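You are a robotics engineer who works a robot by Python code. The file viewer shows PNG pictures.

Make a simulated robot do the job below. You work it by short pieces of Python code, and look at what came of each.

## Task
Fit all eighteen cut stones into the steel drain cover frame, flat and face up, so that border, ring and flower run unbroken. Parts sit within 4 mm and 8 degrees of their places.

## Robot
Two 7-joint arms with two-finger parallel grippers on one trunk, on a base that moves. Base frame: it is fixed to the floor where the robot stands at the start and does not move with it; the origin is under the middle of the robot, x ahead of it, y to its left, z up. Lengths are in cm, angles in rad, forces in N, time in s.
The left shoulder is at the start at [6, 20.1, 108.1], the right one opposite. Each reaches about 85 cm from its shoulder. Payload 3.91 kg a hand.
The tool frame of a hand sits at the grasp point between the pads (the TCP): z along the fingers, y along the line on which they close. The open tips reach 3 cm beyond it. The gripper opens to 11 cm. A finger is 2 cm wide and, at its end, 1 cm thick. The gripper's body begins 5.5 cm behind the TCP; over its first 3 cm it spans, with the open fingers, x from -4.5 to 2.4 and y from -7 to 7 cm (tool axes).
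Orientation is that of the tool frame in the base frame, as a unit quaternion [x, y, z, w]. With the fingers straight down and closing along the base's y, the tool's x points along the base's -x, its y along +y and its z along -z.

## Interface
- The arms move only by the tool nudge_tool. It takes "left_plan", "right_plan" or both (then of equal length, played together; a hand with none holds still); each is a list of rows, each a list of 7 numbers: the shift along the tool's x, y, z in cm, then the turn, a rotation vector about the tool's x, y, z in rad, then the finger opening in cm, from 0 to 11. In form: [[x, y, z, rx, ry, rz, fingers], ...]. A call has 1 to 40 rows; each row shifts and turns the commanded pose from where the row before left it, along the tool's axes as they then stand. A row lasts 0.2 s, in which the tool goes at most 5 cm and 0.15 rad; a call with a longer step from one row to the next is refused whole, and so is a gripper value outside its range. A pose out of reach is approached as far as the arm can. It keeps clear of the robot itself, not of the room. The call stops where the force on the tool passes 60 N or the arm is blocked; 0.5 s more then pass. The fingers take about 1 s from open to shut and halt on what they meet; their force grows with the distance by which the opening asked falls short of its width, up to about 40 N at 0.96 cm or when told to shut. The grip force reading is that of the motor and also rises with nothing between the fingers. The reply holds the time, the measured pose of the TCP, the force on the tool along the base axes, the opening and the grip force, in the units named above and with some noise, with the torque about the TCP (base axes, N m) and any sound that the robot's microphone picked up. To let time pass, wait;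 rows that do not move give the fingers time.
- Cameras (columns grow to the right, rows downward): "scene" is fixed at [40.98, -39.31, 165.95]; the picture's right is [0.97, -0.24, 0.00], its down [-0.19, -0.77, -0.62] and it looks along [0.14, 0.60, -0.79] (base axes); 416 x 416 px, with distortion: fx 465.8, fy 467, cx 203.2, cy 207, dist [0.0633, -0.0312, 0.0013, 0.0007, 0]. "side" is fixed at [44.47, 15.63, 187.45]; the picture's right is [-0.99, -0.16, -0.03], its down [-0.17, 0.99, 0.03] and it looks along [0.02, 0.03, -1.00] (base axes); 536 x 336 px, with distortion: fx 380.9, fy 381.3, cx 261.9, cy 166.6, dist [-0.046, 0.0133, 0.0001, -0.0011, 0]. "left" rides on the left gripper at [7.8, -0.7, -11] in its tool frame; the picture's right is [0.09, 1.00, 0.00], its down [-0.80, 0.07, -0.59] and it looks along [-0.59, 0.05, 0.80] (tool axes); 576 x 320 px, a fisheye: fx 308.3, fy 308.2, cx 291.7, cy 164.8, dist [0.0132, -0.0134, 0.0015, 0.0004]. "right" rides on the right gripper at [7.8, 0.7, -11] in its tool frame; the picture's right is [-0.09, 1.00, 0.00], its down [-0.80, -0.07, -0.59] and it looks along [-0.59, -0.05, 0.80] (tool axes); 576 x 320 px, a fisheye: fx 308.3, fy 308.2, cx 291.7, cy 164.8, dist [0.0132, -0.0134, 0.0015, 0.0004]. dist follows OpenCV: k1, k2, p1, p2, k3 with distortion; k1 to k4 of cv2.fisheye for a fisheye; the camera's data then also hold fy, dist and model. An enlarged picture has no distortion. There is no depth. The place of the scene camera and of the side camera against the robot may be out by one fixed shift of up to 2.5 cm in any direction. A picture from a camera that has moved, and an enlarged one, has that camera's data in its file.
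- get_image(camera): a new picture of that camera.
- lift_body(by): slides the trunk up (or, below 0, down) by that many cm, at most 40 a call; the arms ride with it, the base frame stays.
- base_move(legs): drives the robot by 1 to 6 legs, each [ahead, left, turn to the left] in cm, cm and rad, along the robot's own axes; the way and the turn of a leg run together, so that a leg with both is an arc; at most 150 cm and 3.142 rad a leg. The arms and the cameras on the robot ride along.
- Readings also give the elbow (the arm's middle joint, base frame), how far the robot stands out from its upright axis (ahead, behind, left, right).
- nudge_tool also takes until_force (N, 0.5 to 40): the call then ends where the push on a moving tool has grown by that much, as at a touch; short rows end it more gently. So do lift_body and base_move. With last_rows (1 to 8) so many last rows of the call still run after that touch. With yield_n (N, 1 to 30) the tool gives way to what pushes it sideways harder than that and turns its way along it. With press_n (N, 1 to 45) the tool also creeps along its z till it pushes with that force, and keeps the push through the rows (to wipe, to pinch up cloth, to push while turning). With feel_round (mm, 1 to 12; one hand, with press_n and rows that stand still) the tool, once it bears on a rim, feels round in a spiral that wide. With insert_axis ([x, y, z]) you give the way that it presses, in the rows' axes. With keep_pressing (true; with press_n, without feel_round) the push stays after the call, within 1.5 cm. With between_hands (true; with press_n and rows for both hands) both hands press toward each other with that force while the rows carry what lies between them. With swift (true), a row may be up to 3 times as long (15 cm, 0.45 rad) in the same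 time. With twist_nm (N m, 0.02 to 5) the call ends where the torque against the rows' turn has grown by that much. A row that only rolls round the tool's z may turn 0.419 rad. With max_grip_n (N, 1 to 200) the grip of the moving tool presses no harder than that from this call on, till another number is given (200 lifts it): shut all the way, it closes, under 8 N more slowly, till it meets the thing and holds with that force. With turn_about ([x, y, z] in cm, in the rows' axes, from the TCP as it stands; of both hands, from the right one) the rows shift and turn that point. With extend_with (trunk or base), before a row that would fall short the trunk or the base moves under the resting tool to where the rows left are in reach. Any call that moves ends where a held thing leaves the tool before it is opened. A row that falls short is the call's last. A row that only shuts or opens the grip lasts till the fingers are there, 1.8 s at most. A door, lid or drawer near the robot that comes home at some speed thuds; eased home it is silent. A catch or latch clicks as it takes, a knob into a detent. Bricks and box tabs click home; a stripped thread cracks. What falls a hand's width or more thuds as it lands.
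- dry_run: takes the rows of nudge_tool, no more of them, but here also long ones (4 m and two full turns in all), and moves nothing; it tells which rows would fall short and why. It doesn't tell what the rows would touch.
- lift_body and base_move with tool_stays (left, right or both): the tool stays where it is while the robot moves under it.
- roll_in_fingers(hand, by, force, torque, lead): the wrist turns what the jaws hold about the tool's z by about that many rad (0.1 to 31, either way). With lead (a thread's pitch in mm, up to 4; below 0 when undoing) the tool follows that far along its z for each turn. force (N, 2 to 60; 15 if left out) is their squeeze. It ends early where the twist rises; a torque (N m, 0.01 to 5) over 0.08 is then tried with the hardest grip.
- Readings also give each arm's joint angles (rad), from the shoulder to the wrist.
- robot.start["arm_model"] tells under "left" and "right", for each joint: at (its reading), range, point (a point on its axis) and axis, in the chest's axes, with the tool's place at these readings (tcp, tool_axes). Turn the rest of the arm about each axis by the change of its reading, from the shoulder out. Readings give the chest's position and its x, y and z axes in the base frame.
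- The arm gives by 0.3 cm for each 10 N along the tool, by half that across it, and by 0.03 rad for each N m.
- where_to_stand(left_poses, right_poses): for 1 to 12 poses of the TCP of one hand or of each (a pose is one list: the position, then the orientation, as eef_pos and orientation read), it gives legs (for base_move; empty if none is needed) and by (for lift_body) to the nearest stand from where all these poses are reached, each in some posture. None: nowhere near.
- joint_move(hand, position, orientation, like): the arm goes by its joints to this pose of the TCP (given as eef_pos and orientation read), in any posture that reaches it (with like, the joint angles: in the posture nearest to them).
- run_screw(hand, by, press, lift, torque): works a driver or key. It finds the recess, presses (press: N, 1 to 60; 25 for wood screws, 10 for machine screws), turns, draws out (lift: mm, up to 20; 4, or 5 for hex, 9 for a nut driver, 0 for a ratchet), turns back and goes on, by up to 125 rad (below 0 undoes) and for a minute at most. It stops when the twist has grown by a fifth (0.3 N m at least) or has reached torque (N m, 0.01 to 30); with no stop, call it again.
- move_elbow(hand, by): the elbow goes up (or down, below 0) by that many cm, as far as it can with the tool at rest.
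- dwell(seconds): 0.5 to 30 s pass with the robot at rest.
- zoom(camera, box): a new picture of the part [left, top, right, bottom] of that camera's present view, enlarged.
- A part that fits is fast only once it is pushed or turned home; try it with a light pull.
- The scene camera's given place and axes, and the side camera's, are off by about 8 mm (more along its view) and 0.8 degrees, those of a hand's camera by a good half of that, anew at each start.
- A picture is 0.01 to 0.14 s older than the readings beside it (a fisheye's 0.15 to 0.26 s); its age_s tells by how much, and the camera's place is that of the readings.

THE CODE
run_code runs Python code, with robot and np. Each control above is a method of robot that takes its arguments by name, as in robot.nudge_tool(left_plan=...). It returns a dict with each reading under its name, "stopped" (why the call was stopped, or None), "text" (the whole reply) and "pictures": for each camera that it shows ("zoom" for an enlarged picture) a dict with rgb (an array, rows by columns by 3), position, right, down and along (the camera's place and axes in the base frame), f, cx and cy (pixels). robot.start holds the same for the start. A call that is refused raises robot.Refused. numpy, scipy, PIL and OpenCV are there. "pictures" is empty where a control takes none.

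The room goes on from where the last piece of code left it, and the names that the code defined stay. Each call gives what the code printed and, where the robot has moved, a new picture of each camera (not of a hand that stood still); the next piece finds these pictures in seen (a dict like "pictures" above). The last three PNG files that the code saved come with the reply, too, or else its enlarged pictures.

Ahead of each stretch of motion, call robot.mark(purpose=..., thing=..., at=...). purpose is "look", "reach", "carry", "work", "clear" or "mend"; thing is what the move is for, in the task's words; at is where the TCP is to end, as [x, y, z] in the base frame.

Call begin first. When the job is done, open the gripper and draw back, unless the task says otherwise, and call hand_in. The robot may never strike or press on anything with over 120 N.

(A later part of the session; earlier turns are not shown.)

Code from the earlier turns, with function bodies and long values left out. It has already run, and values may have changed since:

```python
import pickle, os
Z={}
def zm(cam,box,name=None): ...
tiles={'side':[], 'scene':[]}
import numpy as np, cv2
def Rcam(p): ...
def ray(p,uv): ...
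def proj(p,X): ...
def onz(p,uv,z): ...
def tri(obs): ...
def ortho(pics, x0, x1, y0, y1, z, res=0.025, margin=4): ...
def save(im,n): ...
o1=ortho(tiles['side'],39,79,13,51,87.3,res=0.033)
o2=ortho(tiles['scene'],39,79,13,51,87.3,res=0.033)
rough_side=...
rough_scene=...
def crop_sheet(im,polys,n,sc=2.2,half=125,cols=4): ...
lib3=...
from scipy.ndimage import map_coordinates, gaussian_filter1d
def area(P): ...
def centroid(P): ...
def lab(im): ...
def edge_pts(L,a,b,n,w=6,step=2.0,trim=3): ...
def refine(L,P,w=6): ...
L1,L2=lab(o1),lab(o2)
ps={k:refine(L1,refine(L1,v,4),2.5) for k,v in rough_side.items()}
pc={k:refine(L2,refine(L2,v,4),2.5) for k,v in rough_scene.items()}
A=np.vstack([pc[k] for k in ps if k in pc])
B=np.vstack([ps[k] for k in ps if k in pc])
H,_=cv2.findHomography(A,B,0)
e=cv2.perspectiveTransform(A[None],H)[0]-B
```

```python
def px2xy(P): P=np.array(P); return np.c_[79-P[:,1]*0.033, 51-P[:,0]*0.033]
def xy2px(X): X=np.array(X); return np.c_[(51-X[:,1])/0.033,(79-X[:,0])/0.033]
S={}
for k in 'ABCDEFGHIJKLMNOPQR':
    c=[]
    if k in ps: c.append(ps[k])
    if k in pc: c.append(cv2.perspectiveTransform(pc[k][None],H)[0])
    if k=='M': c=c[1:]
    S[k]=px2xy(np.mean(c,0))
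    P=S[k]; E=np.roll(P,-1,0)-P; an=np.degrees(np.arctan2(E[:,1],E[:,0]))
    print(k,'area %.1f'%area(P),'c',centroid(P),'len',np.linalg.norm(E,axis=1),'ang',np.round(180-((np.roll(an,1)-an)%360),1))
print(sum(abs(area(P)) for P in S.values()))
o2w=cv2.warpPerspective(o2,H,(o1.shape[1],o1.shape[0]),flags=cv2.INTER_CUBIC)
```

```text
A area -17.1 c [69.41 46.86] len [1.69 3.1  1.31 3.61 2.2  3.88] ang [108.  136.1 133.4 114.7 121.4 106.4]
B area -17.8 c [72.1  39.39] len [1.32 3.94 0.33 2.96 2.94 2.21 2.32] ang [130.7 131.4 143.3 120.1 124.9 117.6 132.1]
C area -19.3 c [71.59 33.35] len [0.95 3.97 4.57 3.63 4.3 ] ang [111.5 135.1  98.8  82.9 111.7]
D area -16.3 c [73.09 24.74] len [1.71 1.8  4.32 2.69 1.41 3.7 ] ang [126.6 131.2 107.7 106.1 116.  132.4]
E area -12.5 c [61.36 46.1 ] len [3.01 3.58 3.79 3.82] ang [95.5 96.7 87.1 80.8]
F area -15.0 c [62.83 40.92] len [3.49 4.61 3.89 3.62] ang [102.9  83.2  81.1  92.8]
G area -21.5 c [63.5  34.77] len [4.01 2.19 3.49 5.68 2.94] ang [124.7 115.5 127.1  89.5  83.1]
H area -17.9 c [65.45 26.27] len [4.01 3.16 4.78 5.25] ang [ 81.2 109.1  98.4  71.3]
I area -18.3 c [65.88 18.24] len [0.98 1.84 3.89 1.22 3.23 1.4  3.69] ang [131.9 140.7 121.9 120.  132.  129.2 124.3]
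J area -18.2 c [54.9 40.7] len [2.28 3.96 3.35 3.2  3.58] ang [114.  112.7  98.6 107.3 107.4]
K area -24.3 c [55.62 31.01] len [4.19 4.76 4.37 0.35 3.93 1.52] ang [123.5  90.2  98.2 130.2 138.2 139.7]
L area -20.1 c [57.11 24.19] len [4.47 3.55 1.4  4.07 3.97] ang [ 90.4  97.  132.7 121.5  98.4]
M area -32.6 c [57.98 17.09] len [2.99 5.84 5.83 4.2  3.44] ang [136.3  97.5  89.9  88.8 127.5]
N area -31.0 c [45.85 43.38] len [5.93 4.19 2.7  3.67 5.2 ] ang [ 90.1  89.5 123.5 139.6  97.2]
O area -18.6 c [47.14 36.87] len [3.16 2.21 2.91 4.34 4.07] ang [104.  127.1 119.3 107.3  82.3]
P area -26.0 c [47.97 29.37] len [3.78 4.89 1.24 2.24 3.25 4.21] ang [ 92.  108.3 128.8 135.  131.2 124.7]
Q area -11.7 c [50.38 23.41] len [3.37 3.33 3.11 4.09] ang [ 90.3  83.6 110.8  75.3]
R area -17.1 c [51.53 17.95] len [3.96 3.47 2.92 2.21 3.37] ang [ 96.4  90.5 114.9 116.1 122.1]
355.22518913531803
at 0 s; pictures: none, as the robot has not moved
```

```python
from scipy.optimize import least_squares
def R2(a): return np.array([[np.cos(a),-np.sin(a)],[np.sin(a),np.cos(a)]])
C0={k:centroid(P) for k,P in S.items()}
SH={k:S[k]-C0[k] for k in S}
def tf(k,p): return SH[k]@R2(p[2]).T+p[:2]
def edge(P,i): return P[i%len(P)],P[(i+1)%len(P)]
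def nrm(a,b): t=(b-a)/np.linalg.norm(b-a); return np.array([-t[1],t[0]])  # outward for clockwise
def attach(k,i,Pm,j,g):
    a,b=edge(Pm,j); c,d=edge(SH[k],i)
    th=np.arctan2(*(a-b)[::-1])-np.arctan2(*(d-c)[::-1])
    t=(a+b)/2+nrm(a,b)*g-R2(th)@((c+d)/2)
    return np.array([*t,th])
order='NKOQRGMPHLFC'
bord={'C':[2],'F':[1],'G':[3],'H':[3],'K':[1],'O':[4],'P':[0],'R':[0],'L':[4,0],'M':[1,2],'N':[4,0],'Q':[3,0]}
g=0.2
a,b=edge(SH['N'],0); th=-np.arctan2(*(b-a)[::-1])
pose={'N':np.array([*(np.array([-9.7,9.7])-R2(th)@a),th])}
for p,q in zip(order[:-1],order[1:]):
    pose[q]=attach(q,bord[q][0]-1,tf(p,pose[p]),bord[p][-1]+1,g)
def inter(P,Q): return cv2.intersectConvexConvex(P.astype(np.float32),Q.astype(np.float32))[0]
def matches(pose,tol=0.35):
    M=[]; ks=list(pose)
    for x,k in enumerate(ks):
        for l in ks[x+1:]:
            P,Q=tf(k,pose[k]),tf(l,pose[l])
            for i in range(len(P)):
                a,b=edge(P,i)
                for j in range(len(Q)):
                    c,d=edge(Q,j); n=nrm(a,b)
                    if n@nrm(c,d)<-0.97 and np.linalg.norm(a+n*g-d)<tol and np.linalg.norm(b+n*g-c)<tol: M.append((k,i,l,j))
    return M
left=set('ABDEIJ')
while left:
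    best=[]
    for k in left:
        for i in range(len(SH[k])):
            li=np.linalg.norm(np.subtract(*edge(SH[k],i)))
            for m in pose:
                Pm=tf(m,pose[m])
                for j in range(len(Pm)):
                    if j in bord.get(m,[]) or li<1.5: continue
                    if abs(np.linalg.norm(np.subtract(*edge(Pm,j)))-li)>0.2: continue
                    p=attach(k,i,Pm,j,g); P=tf(k,p)
                    if sum(inter(P,tf(x,pose[x])) for x in pose)>0.15: continue
                    sc=0
                    for x in pose: sc+=len(matches({k:p,x:pose[x]}))
                    best.append((sc,k,p))
    sc,k,p=max(best,key=lambda t:t[0]); print(k,sc,p); pose[k]=p; left.remove(k)
M=matches(pose); print(len(M))
ks=list(pose)
side_of={}
for k in bord:
    for i in bord[k]: side_of[k,i]=np.round(nrm(*edge(tf(k,pose[k]),i)))
def res(x):
    ps_={k:x[3*i:3*i+3] for i,k in enumerate(ks)}; g,h=x[-2:]; r=[]
    T={k:tf(k,ps_[k]) for k in ks}
    for k,i,l,j in M:
        a,b=edge(T[k],i); c,d=edge(T[l],j); n=nrm(a,b); w=min(1,np.linalg.norm(a-b)/2)
        r+=[w*(n@(d-a)-g),w*(n@(c-b)-g)]
    for (k,i),n in side_of.items():
        for v in edge(T[k],i): r.append(n@v-h)
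    return np.array(r)
x0=np.r_[np.concatenate([pose[k] for k in ks]),0.2,9.7]
for gg in [0.1,0.15,0.2,0.25,0.3]:
    s=least_squares(lambda y:res(np.r_[y[:-1],gg,y[-1]]),np.r_[x0[:-2],9.7]); print(gg,s.x[-1]*2,np.std(s.fun))
s=least_squares(res,x0); print(s.x[-2:],np.std(s.fun),np.abs(s.fun).max())
pose={k:s.x[3*i:3*i+3] for i,k in enumerate(ks)}
def render(pose,sc=50,half=10.5):
    n=int(2*half*sc); out=np.full((n,n,3),40,np.uint8)
    u,v=np.meshgrid(np.arange(n),np.arange(n)); X=np.stack([half-v/sc,half-u/sc],-1)
    for k,p in pose.items():
        src=(X-p[:2])@R2(p[2])+C0[k]; uv=xy2px(src.reshape(-1,2)).reshape(n,n,2).astype(np.float32)
        im=cv2.remap(o1 if k in ps else o2w,uv[...,0],uv[...,1],cv2.INTER_LINEAR)
        P=tf(k,p); q=np.c_[half-P[:,1],half-P[:,0]]*sc
        m=np.zeros((n,n),np.uint8); cv2.fillPoly(m,[np.round(q*8).astype(np.int32)],1,shift=3); out[m>0]=im[m>0]
        cv2.putText(out,k,tuple((q.mean(0)).astype(int)),0,1,(255,0,0),2)
    return out
save(render(pose),'sol.png')
```

```text
I 5 [-3.93 -3.34 -4.4 ]
B 4 [3.55 2.57 2.96]
J 4 [ 3.91 -2.56  1.63]
A 4 [-0.17 -1.26  1.11]
D 5 [-3.82  2.3  -2.09]
E 4 [-0.27  2.89 -1.79]
39
0.1 19.16276224456113 0.011059480249332947
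0.15 19.314801058879343 0.00890090975216303
0.2 19.466838997046004 0.009312669490099476
0.25 19.61887599372956 0.012032732392910672
0.3 19.770911989876726 0.01591801536590327
[0.17 9.68] 0.008723423858714153 0.046697052563625774
at 0 s; pictures: sol.png
```

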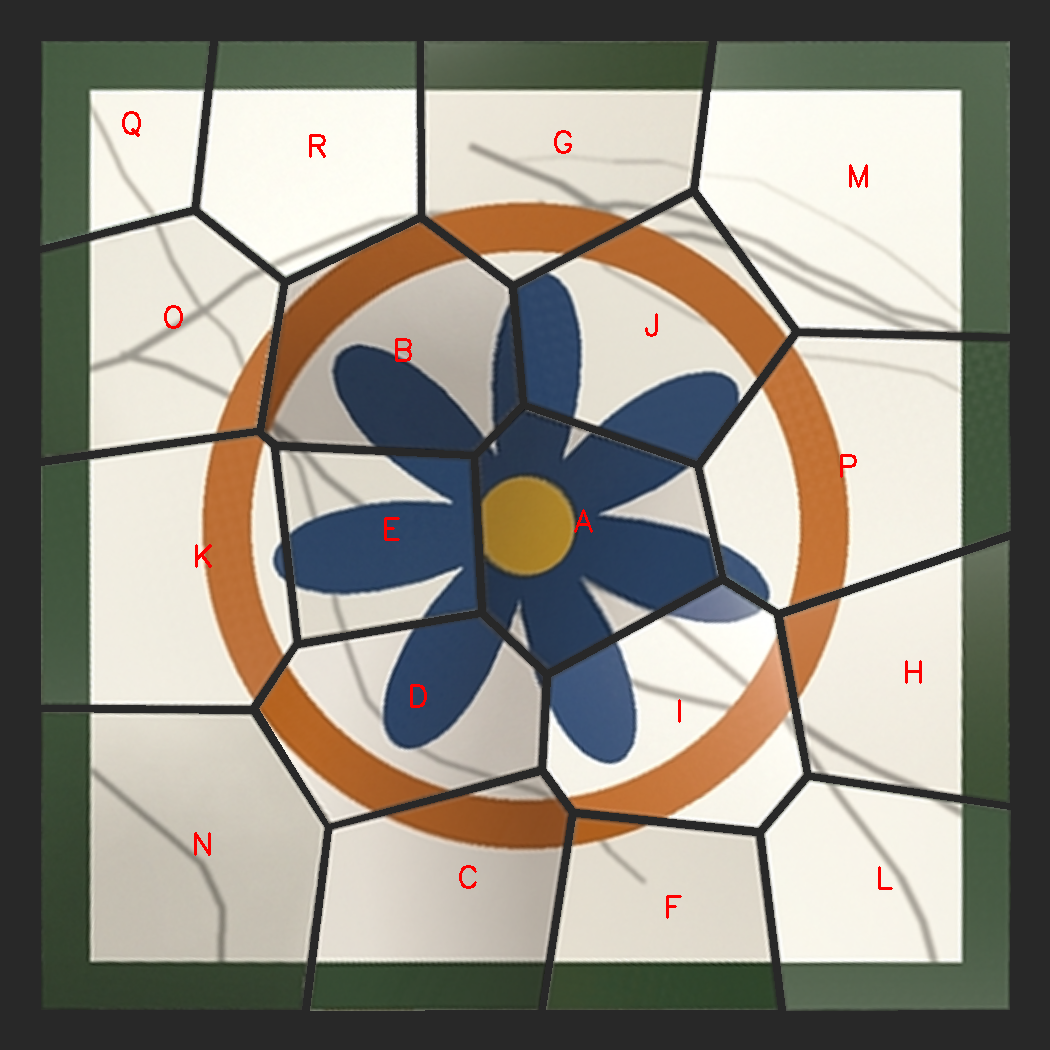

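```python
pickle.dump(dict(S=S,pose=pose,M=M,bord=bord,H=H),open('puz.pkl','wb'))
z=zm('scene',[150,0,330,180],'sh1'); z=zm('scene',[280,180,416,416],'sh2'); z=zm('side',[0,150,300,336],'sh3')
for n in ['sh1','sh2','sh3']: save(cv2.resize(Z[n]['rgb'],None,fx=2,fy=2,interpolation=cv2.INTER_CUBIC),n+'.png')
```

```text
at 0 s; pictures: sh1.png, sh2.png, sh3.png
```

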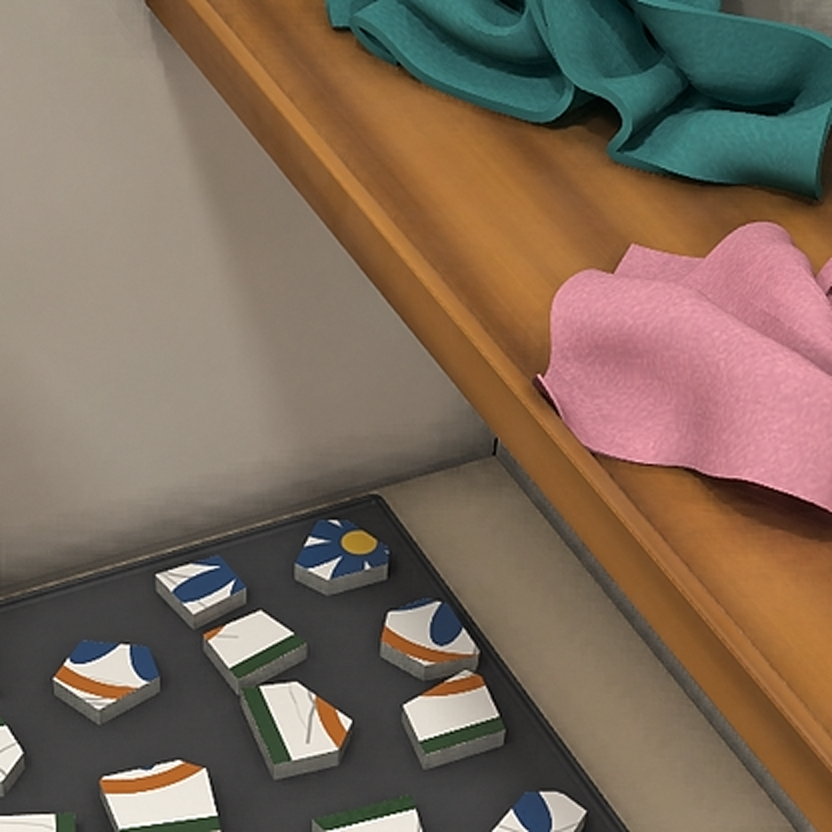

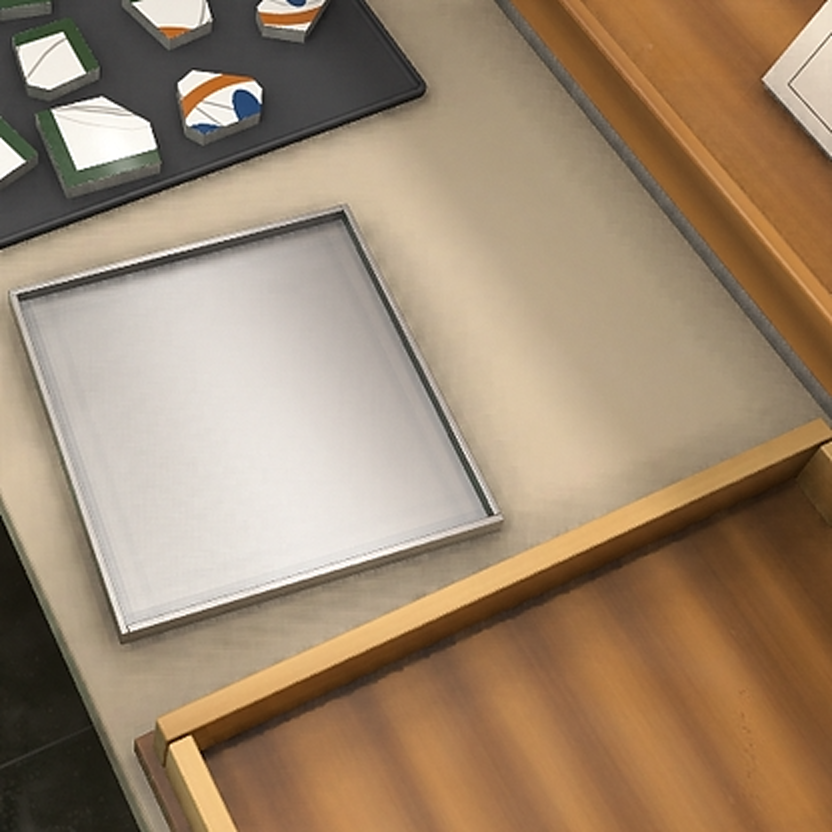

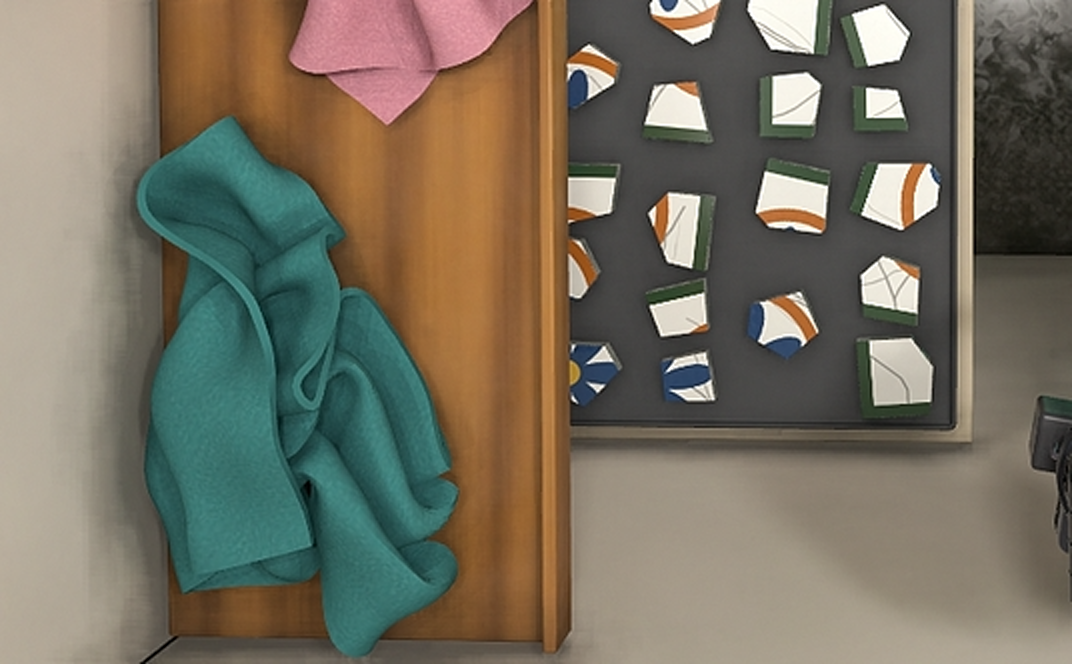

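```python
z=zm('scene',[346,150,416,250],'w1'); z=zm('side',[280,200,536,336],'w2'); z=zm('side',[280,0,536,150],'w3')
for n in ['w1','w2','w3']: save(cv2.resize(Z[n]['rgb'],None,fx=2,fy=2,interpolation=cv2.INTER_CUBIC),n+'.png')
```

```text
at 0 s; pictures: w1.png, w2.png, w3.png
```

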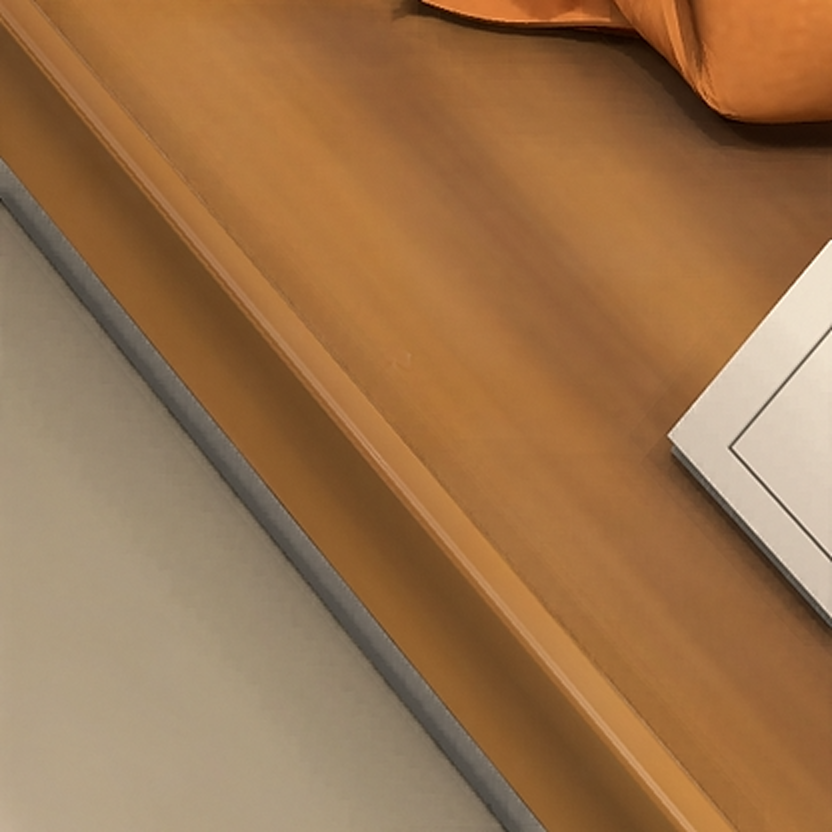

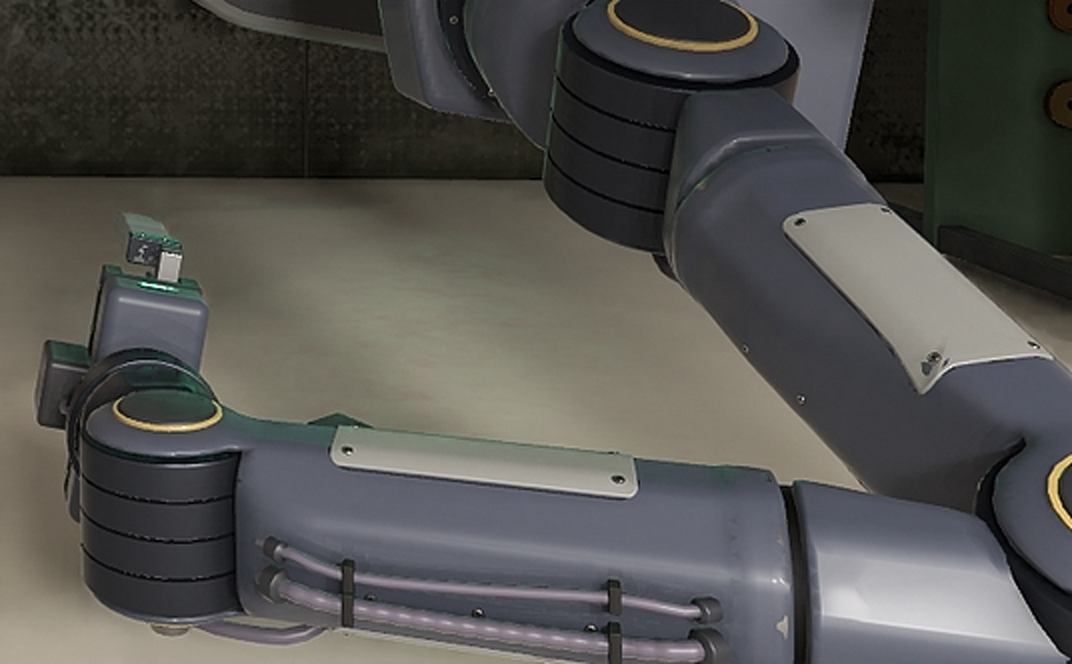

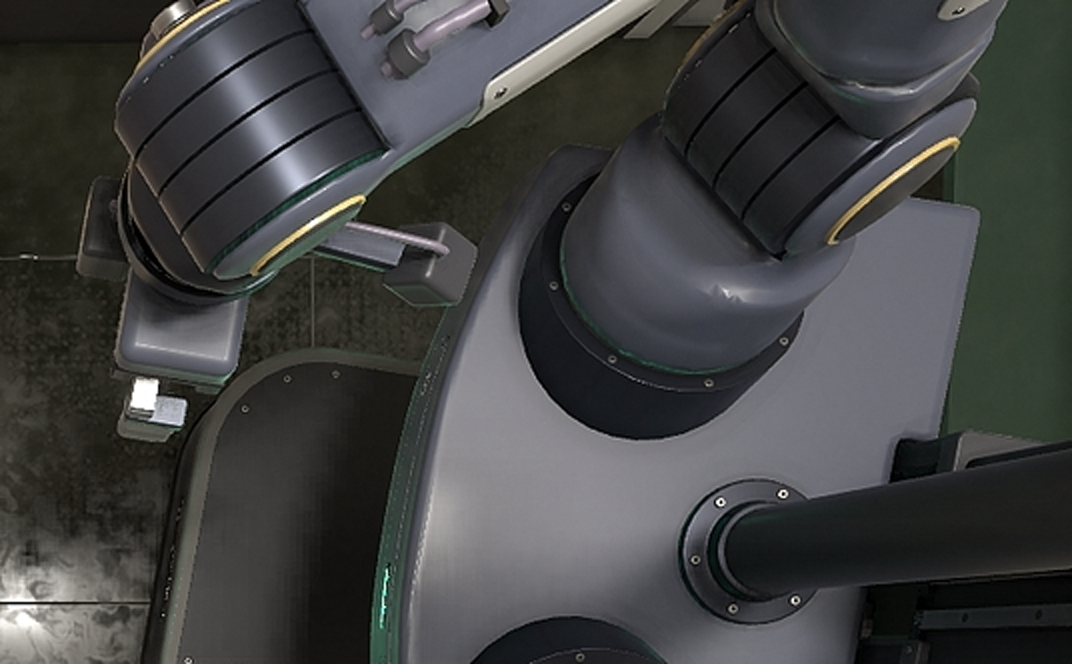

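```python
z=zm('left',[160,90,390,230],'l1'); z=zm('right',[400,40,576,215],'r1'); z=zm('scene',[0,60,200,300],'g1')
for n in ['l1','r1','g1']: save(cv2.resize(Z[n]['rgb'],None,fx=2,fy=2,interpolation=cv2.INTER_CUBIC),n+'.png'); print({a:(b if a!='rgb' else b.shape) for a,b in Z[n].items()})
```

```text
{'position': array([ 24.22,  35.97, 119.85]), 'right': array([-0.09,  1.  , -0.  ]), 'down': array([0.8 , 0.07, 0.59]), 'along': array([ 0.59,  0.05, -0.8 ]), 'f': 719.8, 'cx': 333.6, 'cy': 300.3, 'age_s': 0.191, 'rgb': (576, 576, 3)}
{'position': array([ 29.77,  -2.96, 127.95]), 'right': array([0.09, 1.  , 0.  ]), 'down': array([ 0.8 , -0.07,  0.59]), 'along': array([ 0.59, -0.05, -0.8 ]), 'f': 535.6, 'cx': -197.1, 'cy': 394.7, 'age_s': 0.212, 'rgb': (576, 576, 3)}
{'position': array([ 40.98, -39.31, 165.95]), 'right': array([ 0.97, -0.24,  0.  ]), 'down': array([-0.19, -0.77, -0.62]), 'along': array([ 0.14,  0.6 , -0.79]), 'f': 812.7, 'cx': 370.7, 'cy': 254.6, 'age_s': 0.025, 'rgb': (416, 416, 3)}
at 0 s; pictures: l1.png, r1.png, g1.png
```

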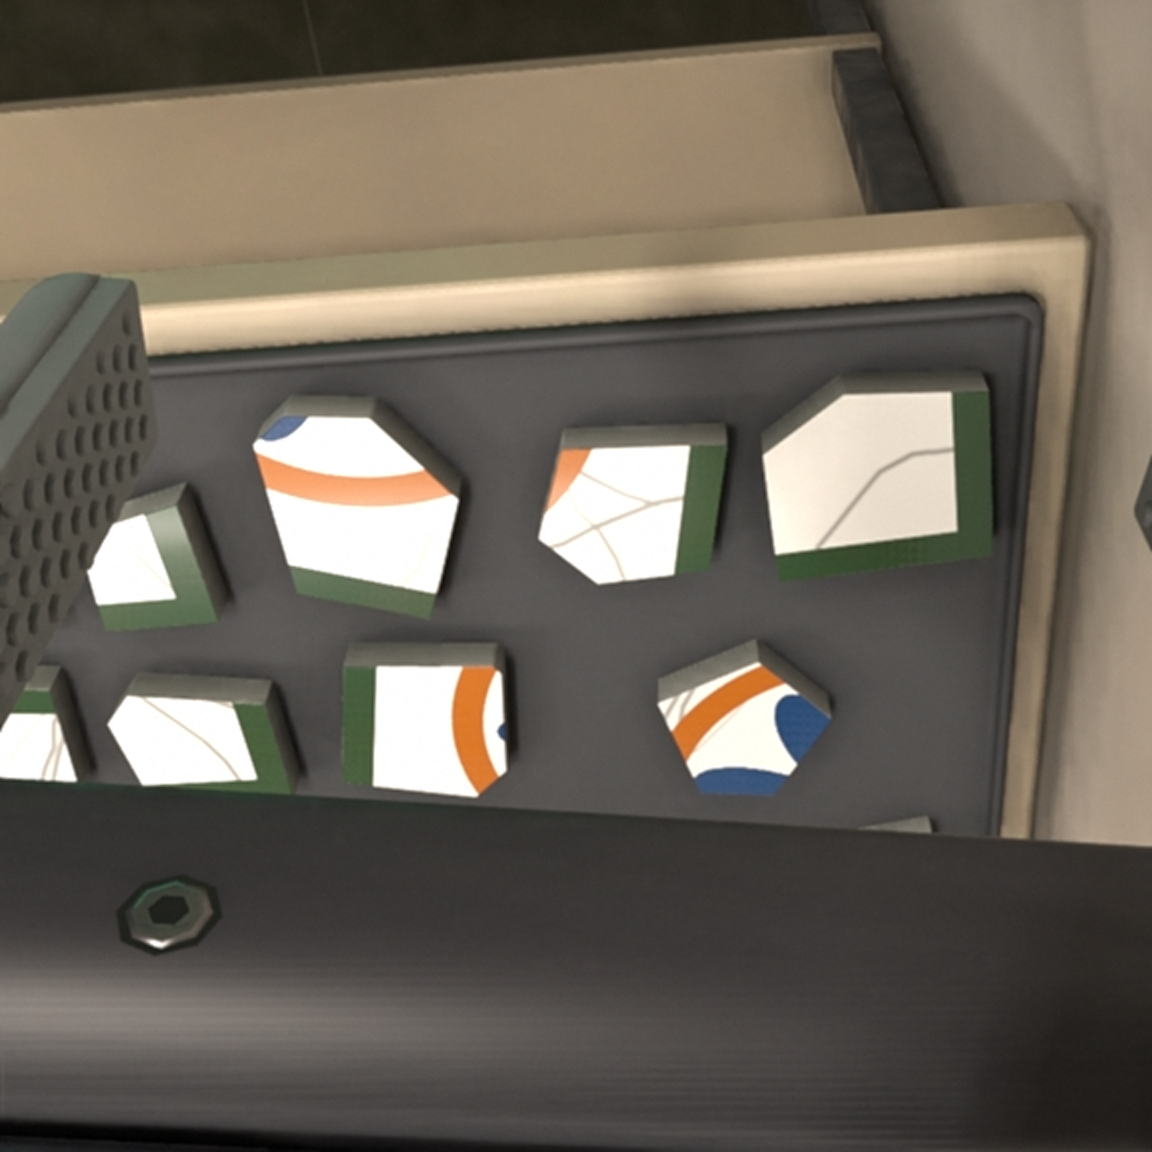

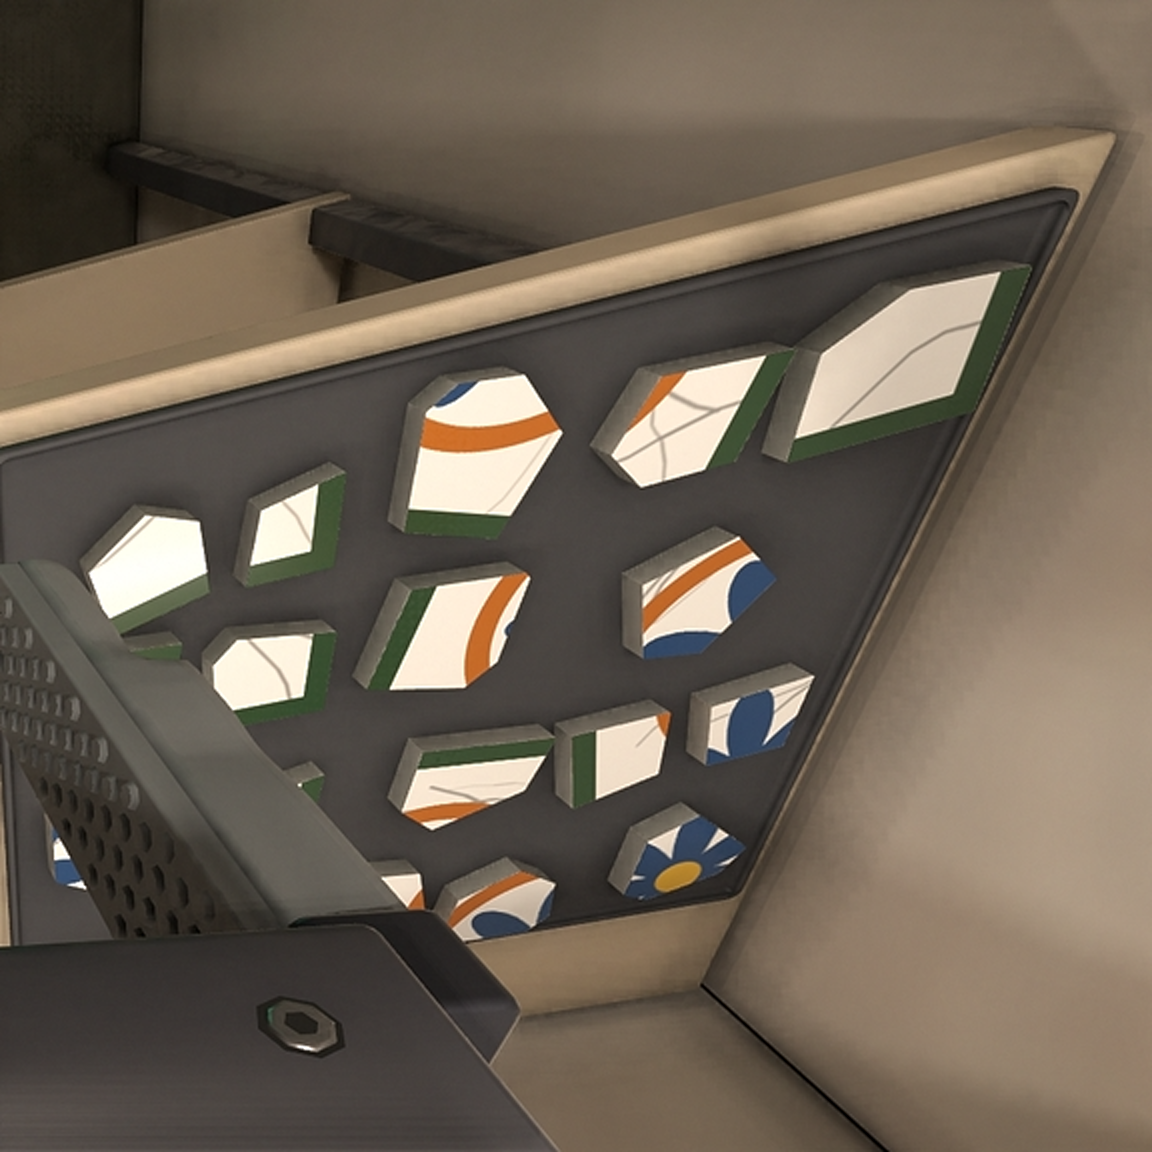

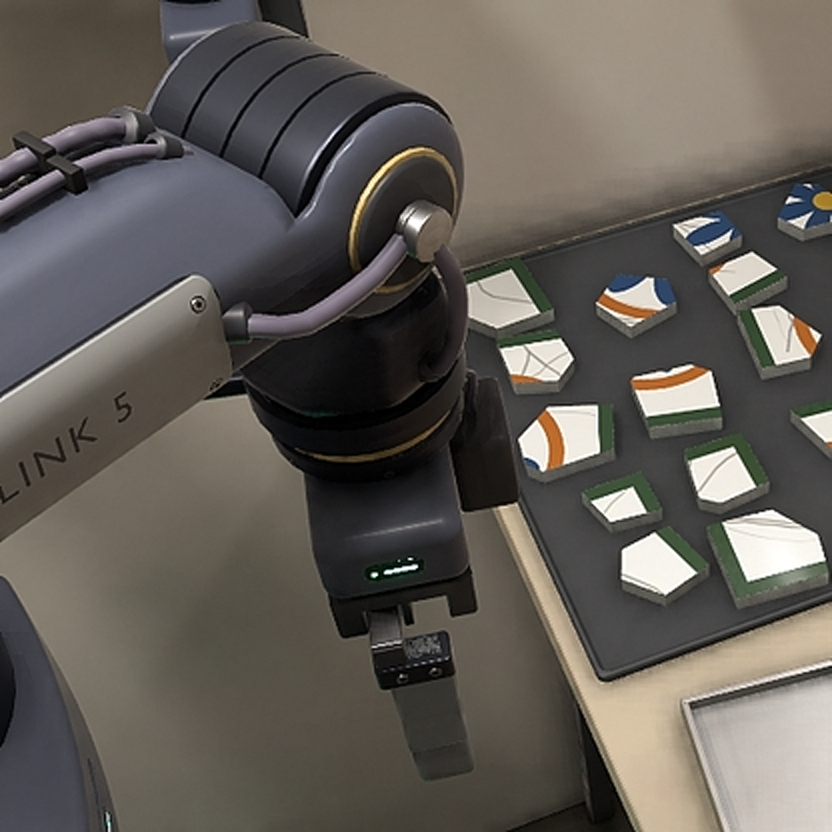

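```python
for i in range(4):
    r=robot.get_image(camera='right'); p=r['pictures']['right']; print(p['position'],np.round(p['along'],4).tolist(), list(r.keys()) if i==0 else '')
print(r['text'])
tiles['left']=[zm('left',b) for b in ([185,105,280,200],[270,105,365,200],[215,150,335,225],[10,125,130,245])]
tiles['right']=[zm('right',b) for b in ([405,70,500,165],[470,50,570,150],[465,110,565,210],[230,90,325,185],[295,90,390,185],[240,140,335,235],[295,135,390,230],[490,230,576,320])]
for t in tiles['left']+tiles['right']: print(t['f'],t['position'],t['along'])
save(np.vstack([np.hstack([t['rgb'] for t in tiles['left'][:2]]),np.hstack([t['rgb'] for t in tiles['left'][2:]])]),'a.png')
save(np.vstack([np.hstack([t['rgb'] for t in tiles['right'][:4]]),np.hstack([t['rgb'] for t in tiles['right'][4:]])]),'b.png')
```

```text
[ 29.77  -2.96 127.95] [0.5918, -0.0508, -0.8045] ['stopped', 'text', 'taken', 'pictures']
[ 29.77  -2.96 127.95] [0.5918, -0.0508, -0.8045] 
[ 29.77  -2.96 127.95] [0.5918, -0.0508, -0.8045] 
[ 29.77  -2.96 127.95] [0.5918, -0.0508, -0.8045] 
taken
1763.7 [ 24.22  35.97 119.85] [ 0.59  0.05 -0.8 ]
1818.4 [ 24.22  35.97 119.85] [ 0.59  0.05 -0.8 ]
1440.5 [ 24.22  35.97 119.85] [ 0.59  0.05 -0.8 ]
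757.0 [ 24.22  35.97 119.85] [ 0.59  0.05 -0.8 ]
1290.5 [ 29.77  -2.96 127.95] [ 0.59 -0.05 -0.8 ]
810.4 [ 29.77  -2.96 127.95] [ 0.59 -0.05 -0.8 ]
941.8 [ 29.77  -2.96 127.95] [ 0.59 -0.05 -0.8 ]
1815.8 [ 29.77  -2.96 127.95] [ 0.59 -0.05 -0.8 ]
1768.5 [ 29.77  -2.96 127.95] [ 0.59 -0.05 -0.8 ]
1823.5 [ 29.77  -2.96 127.95] [ 0.59 -0.05 -0.8 ]
1778.3 [ 29.77  -2.96 127.95] [ 0.59 -0.05 -0.8 ]
749.1 [ 29.77  -2.96 127.95] [ 0.59 -0.05 -0.8 ]
at 0 s; pictures: a.png
```

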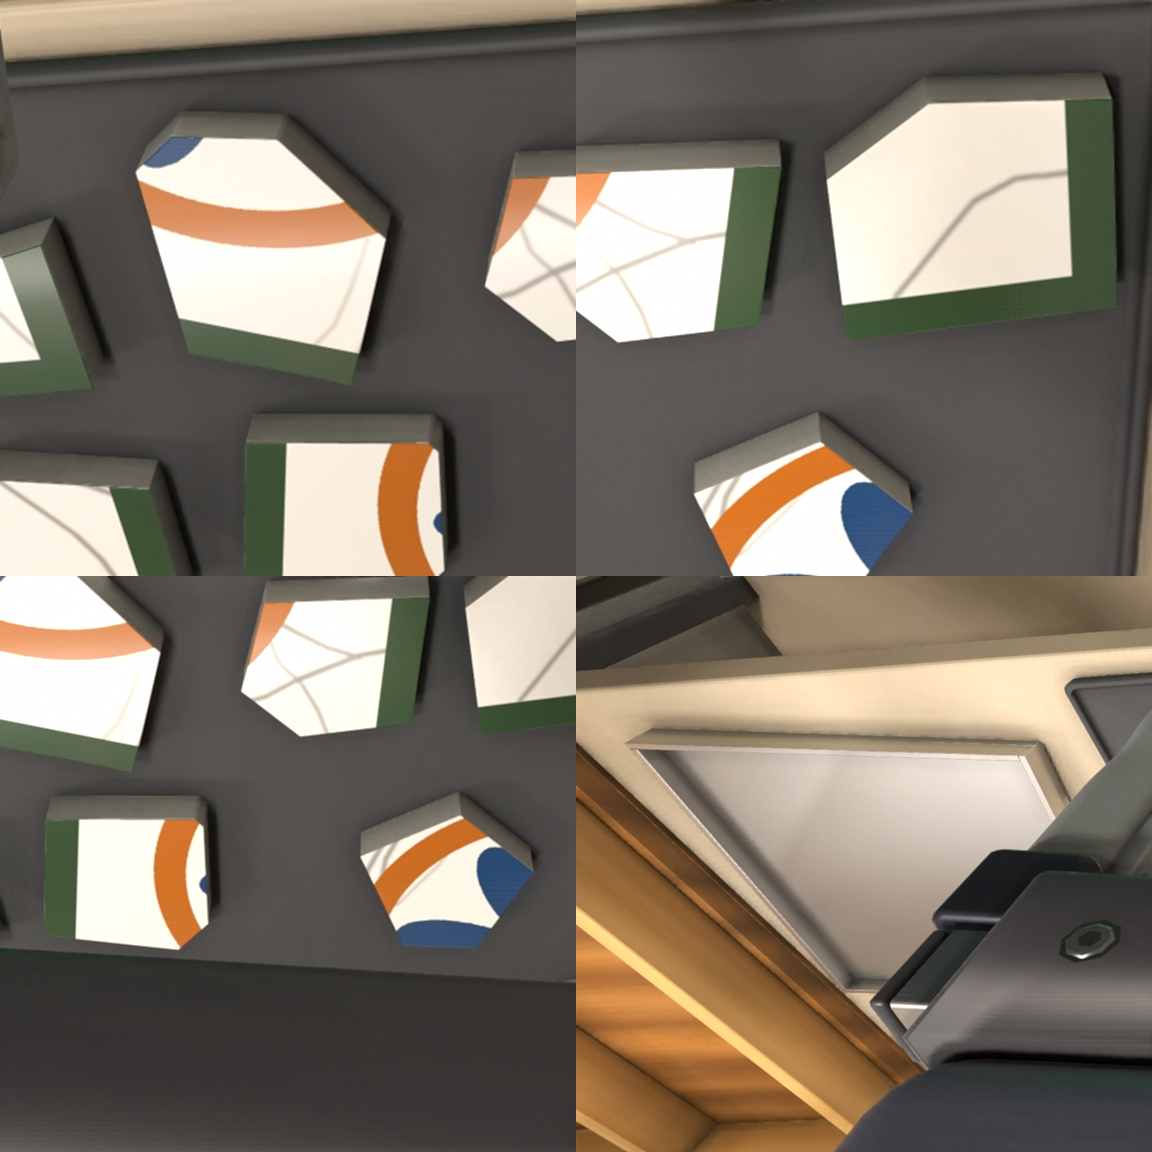

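View /workdir/runs/start0/b.png

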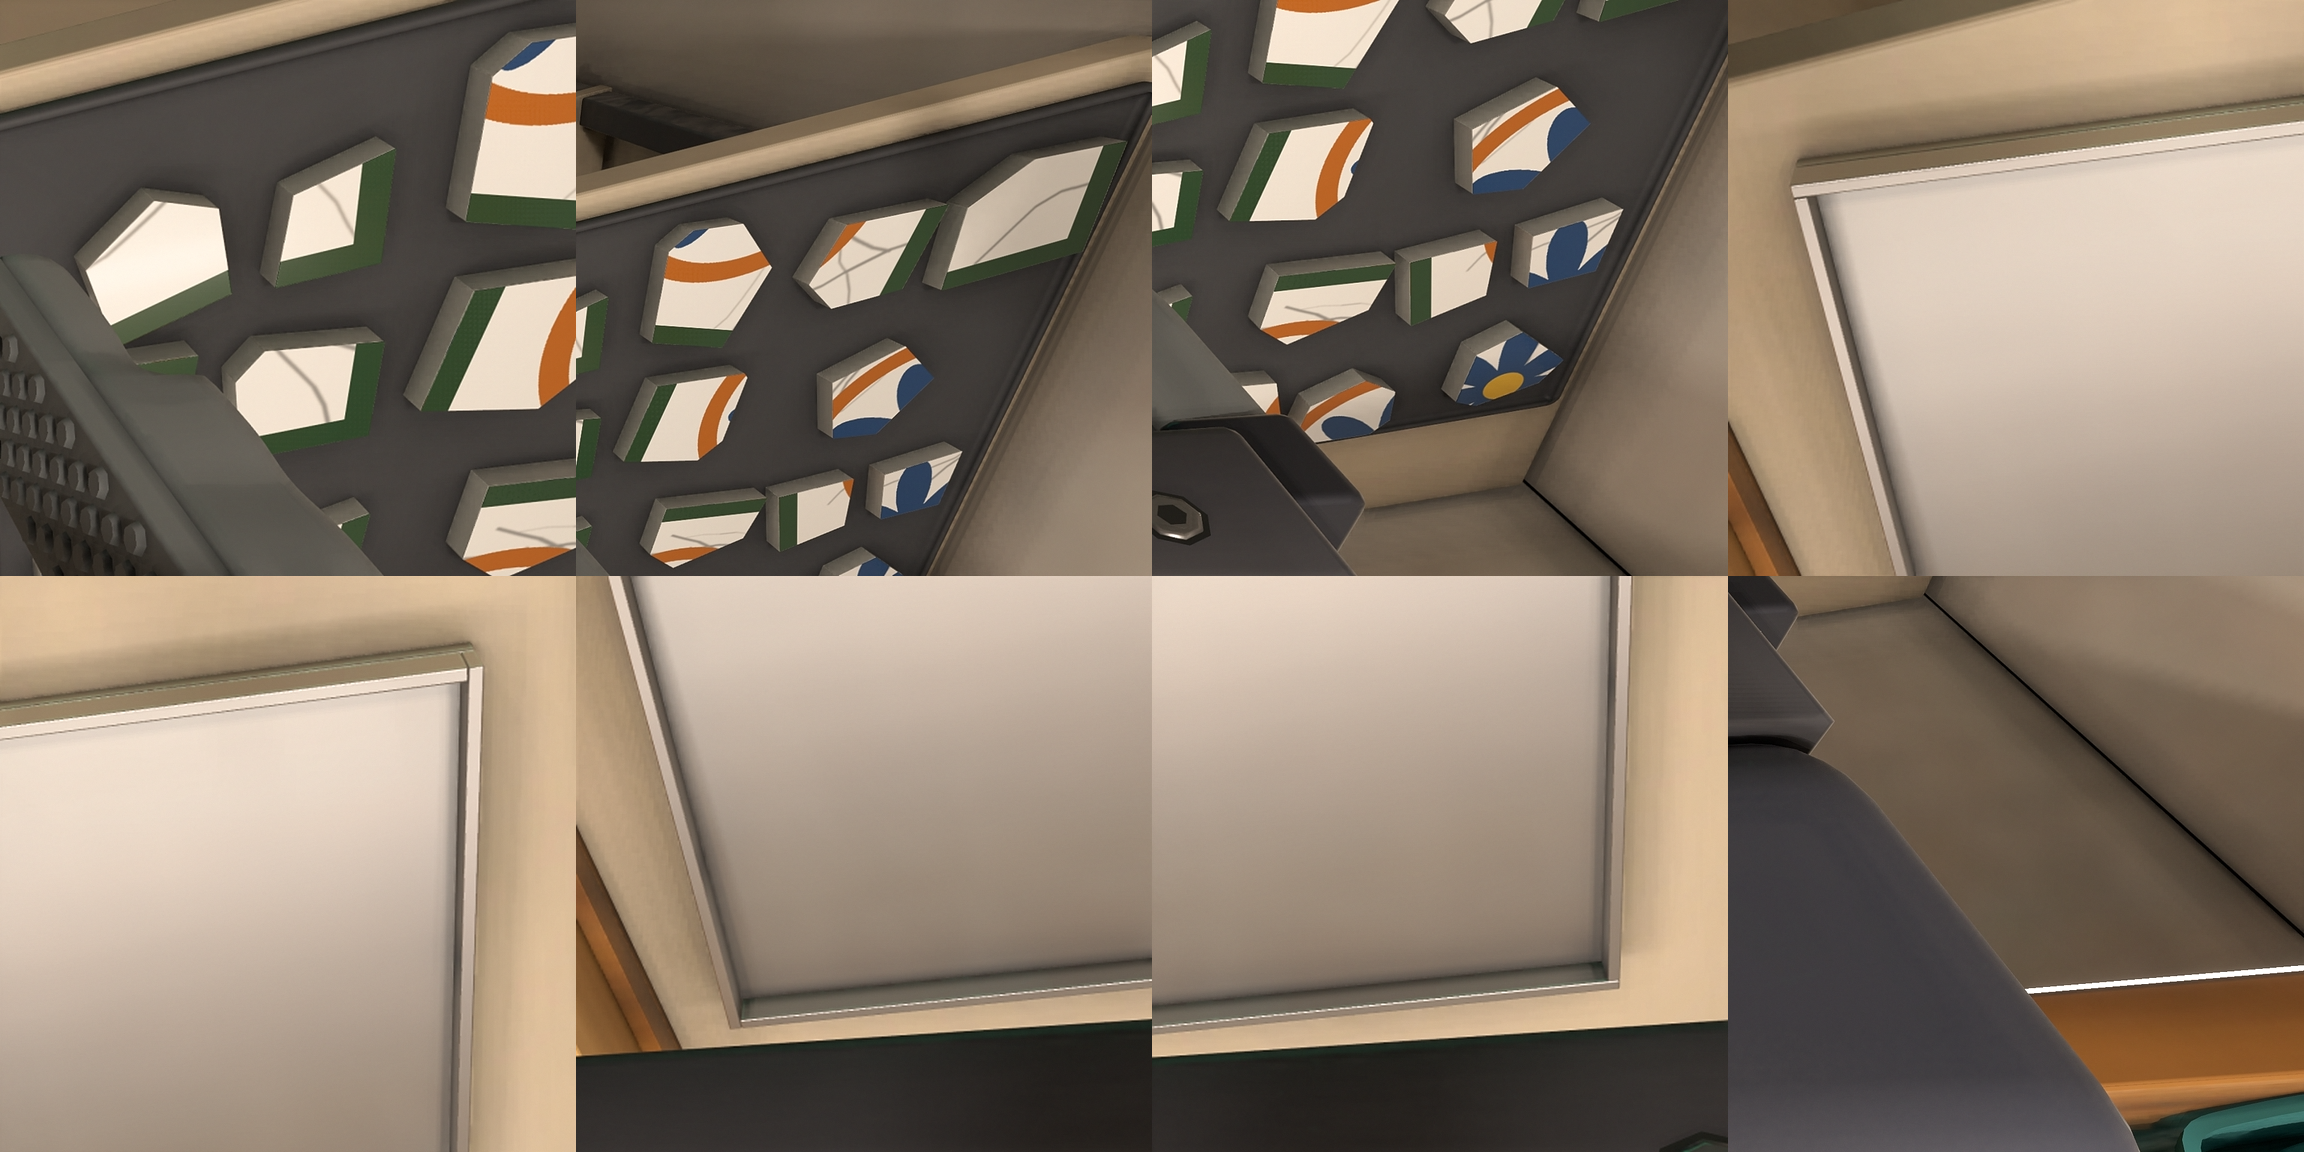

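```python
def up2(P): return (np.array(P,float)+.5)/2-.5
man={'left':(Z['l1'],{('N',0):(992,556),('N',1):(779,580),('N',2):(764,453),('N',3):(843,393),('N',4):(989,391),('P',0):(432,617),('P',1):(298,593),('P',2):(254,440),('P',4):(374,417),('P',5):(459,499),('K',0):(478,796),('K',1):(342,781),('K',2):(347,667),('J',0):(773,794),('J',2):(659,705),('J',3):(760,663),('J',4):(831,716)},'NOPKJ'),
'right':(Z['r1'],{('N',0):(969,411),('N',1):(783,461),('N',4):(1031,266),('P',0):(498,538),('P',1):(407,533),('P',5):(562,433),('R',0):(208,594),('E',2):(709,706),('E',3):(814,677),('G',1):(432,829),('K',1):(368,688),('F',1):(575,808)},'NOPKJQGFEA')}
OBS={}  # cam -> {(stone,i): point on z=87.3 under nominal pose}
OBS['side']={(k,i):np.r_[x,87.3] for k in ps if k!='M' for i,x in enumerate(px2xy(ps[k]))}
OBS['scene']={(k,i):np.r_[x,87.3] for k in pc for i,x in enumerate(px2xy(pc[k]))}
for cam,(p,d,vis) in man.items():
    A=np.array([xy2px(S[k])[i] for k,i in d]); B=xy2px(onz(p,up2(list(d.values())),87.3))
    Hh,_=cv2.findHomography(A,B,0); print(cam,np.abs(cv2.perspectiveTransform(A[None],Hh)[0]-B).max())
    o=ortho(tiles[cam][:3],39,79,13,51,87.3,res=0.033); L=lab(o)
    pp={k:refine(L,refine(L,cv2.perspectiveTransform(xy2px(S[k])[None],Hh)[0],4),2.5) for k in vis}
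    A=np.vstack([xy2px(S[k]) for k in vis]); B=np.vstack([pp[k] for k in vis])
    Hh,_=cv2.findHomography(A,B,cv2.LMEDS); e=np.linalg.norm(cv2.perspectiveTransform(A[None],Hh)[0]-B,axis=1); print(np.median(e),e.max())
    OBS[cam]={(k,i):np.r_[x,87.3] for k in pp for i,x in enumerate(px2xy(pp[k]))}
fo={}
for cam,tl in [('side',tiles['side'][8:]),('scene',tiles['scene'][12:]),('right',tiles['right'][3:7])]:
    fo[cam]=ortho(tl,47,74,-15,12,87.3,res=0.025); save(fo[cam],'fo_%s.png'%cam)
```

```text
left 2.7176726993253624
0.25940235366487485 0.5313017355972515
right 3.9913058732707896
0.37904373303641137 0.9723639576377816
at 0 s; pictures: fo_side.png, fo_scene.png, fo_right.png
```

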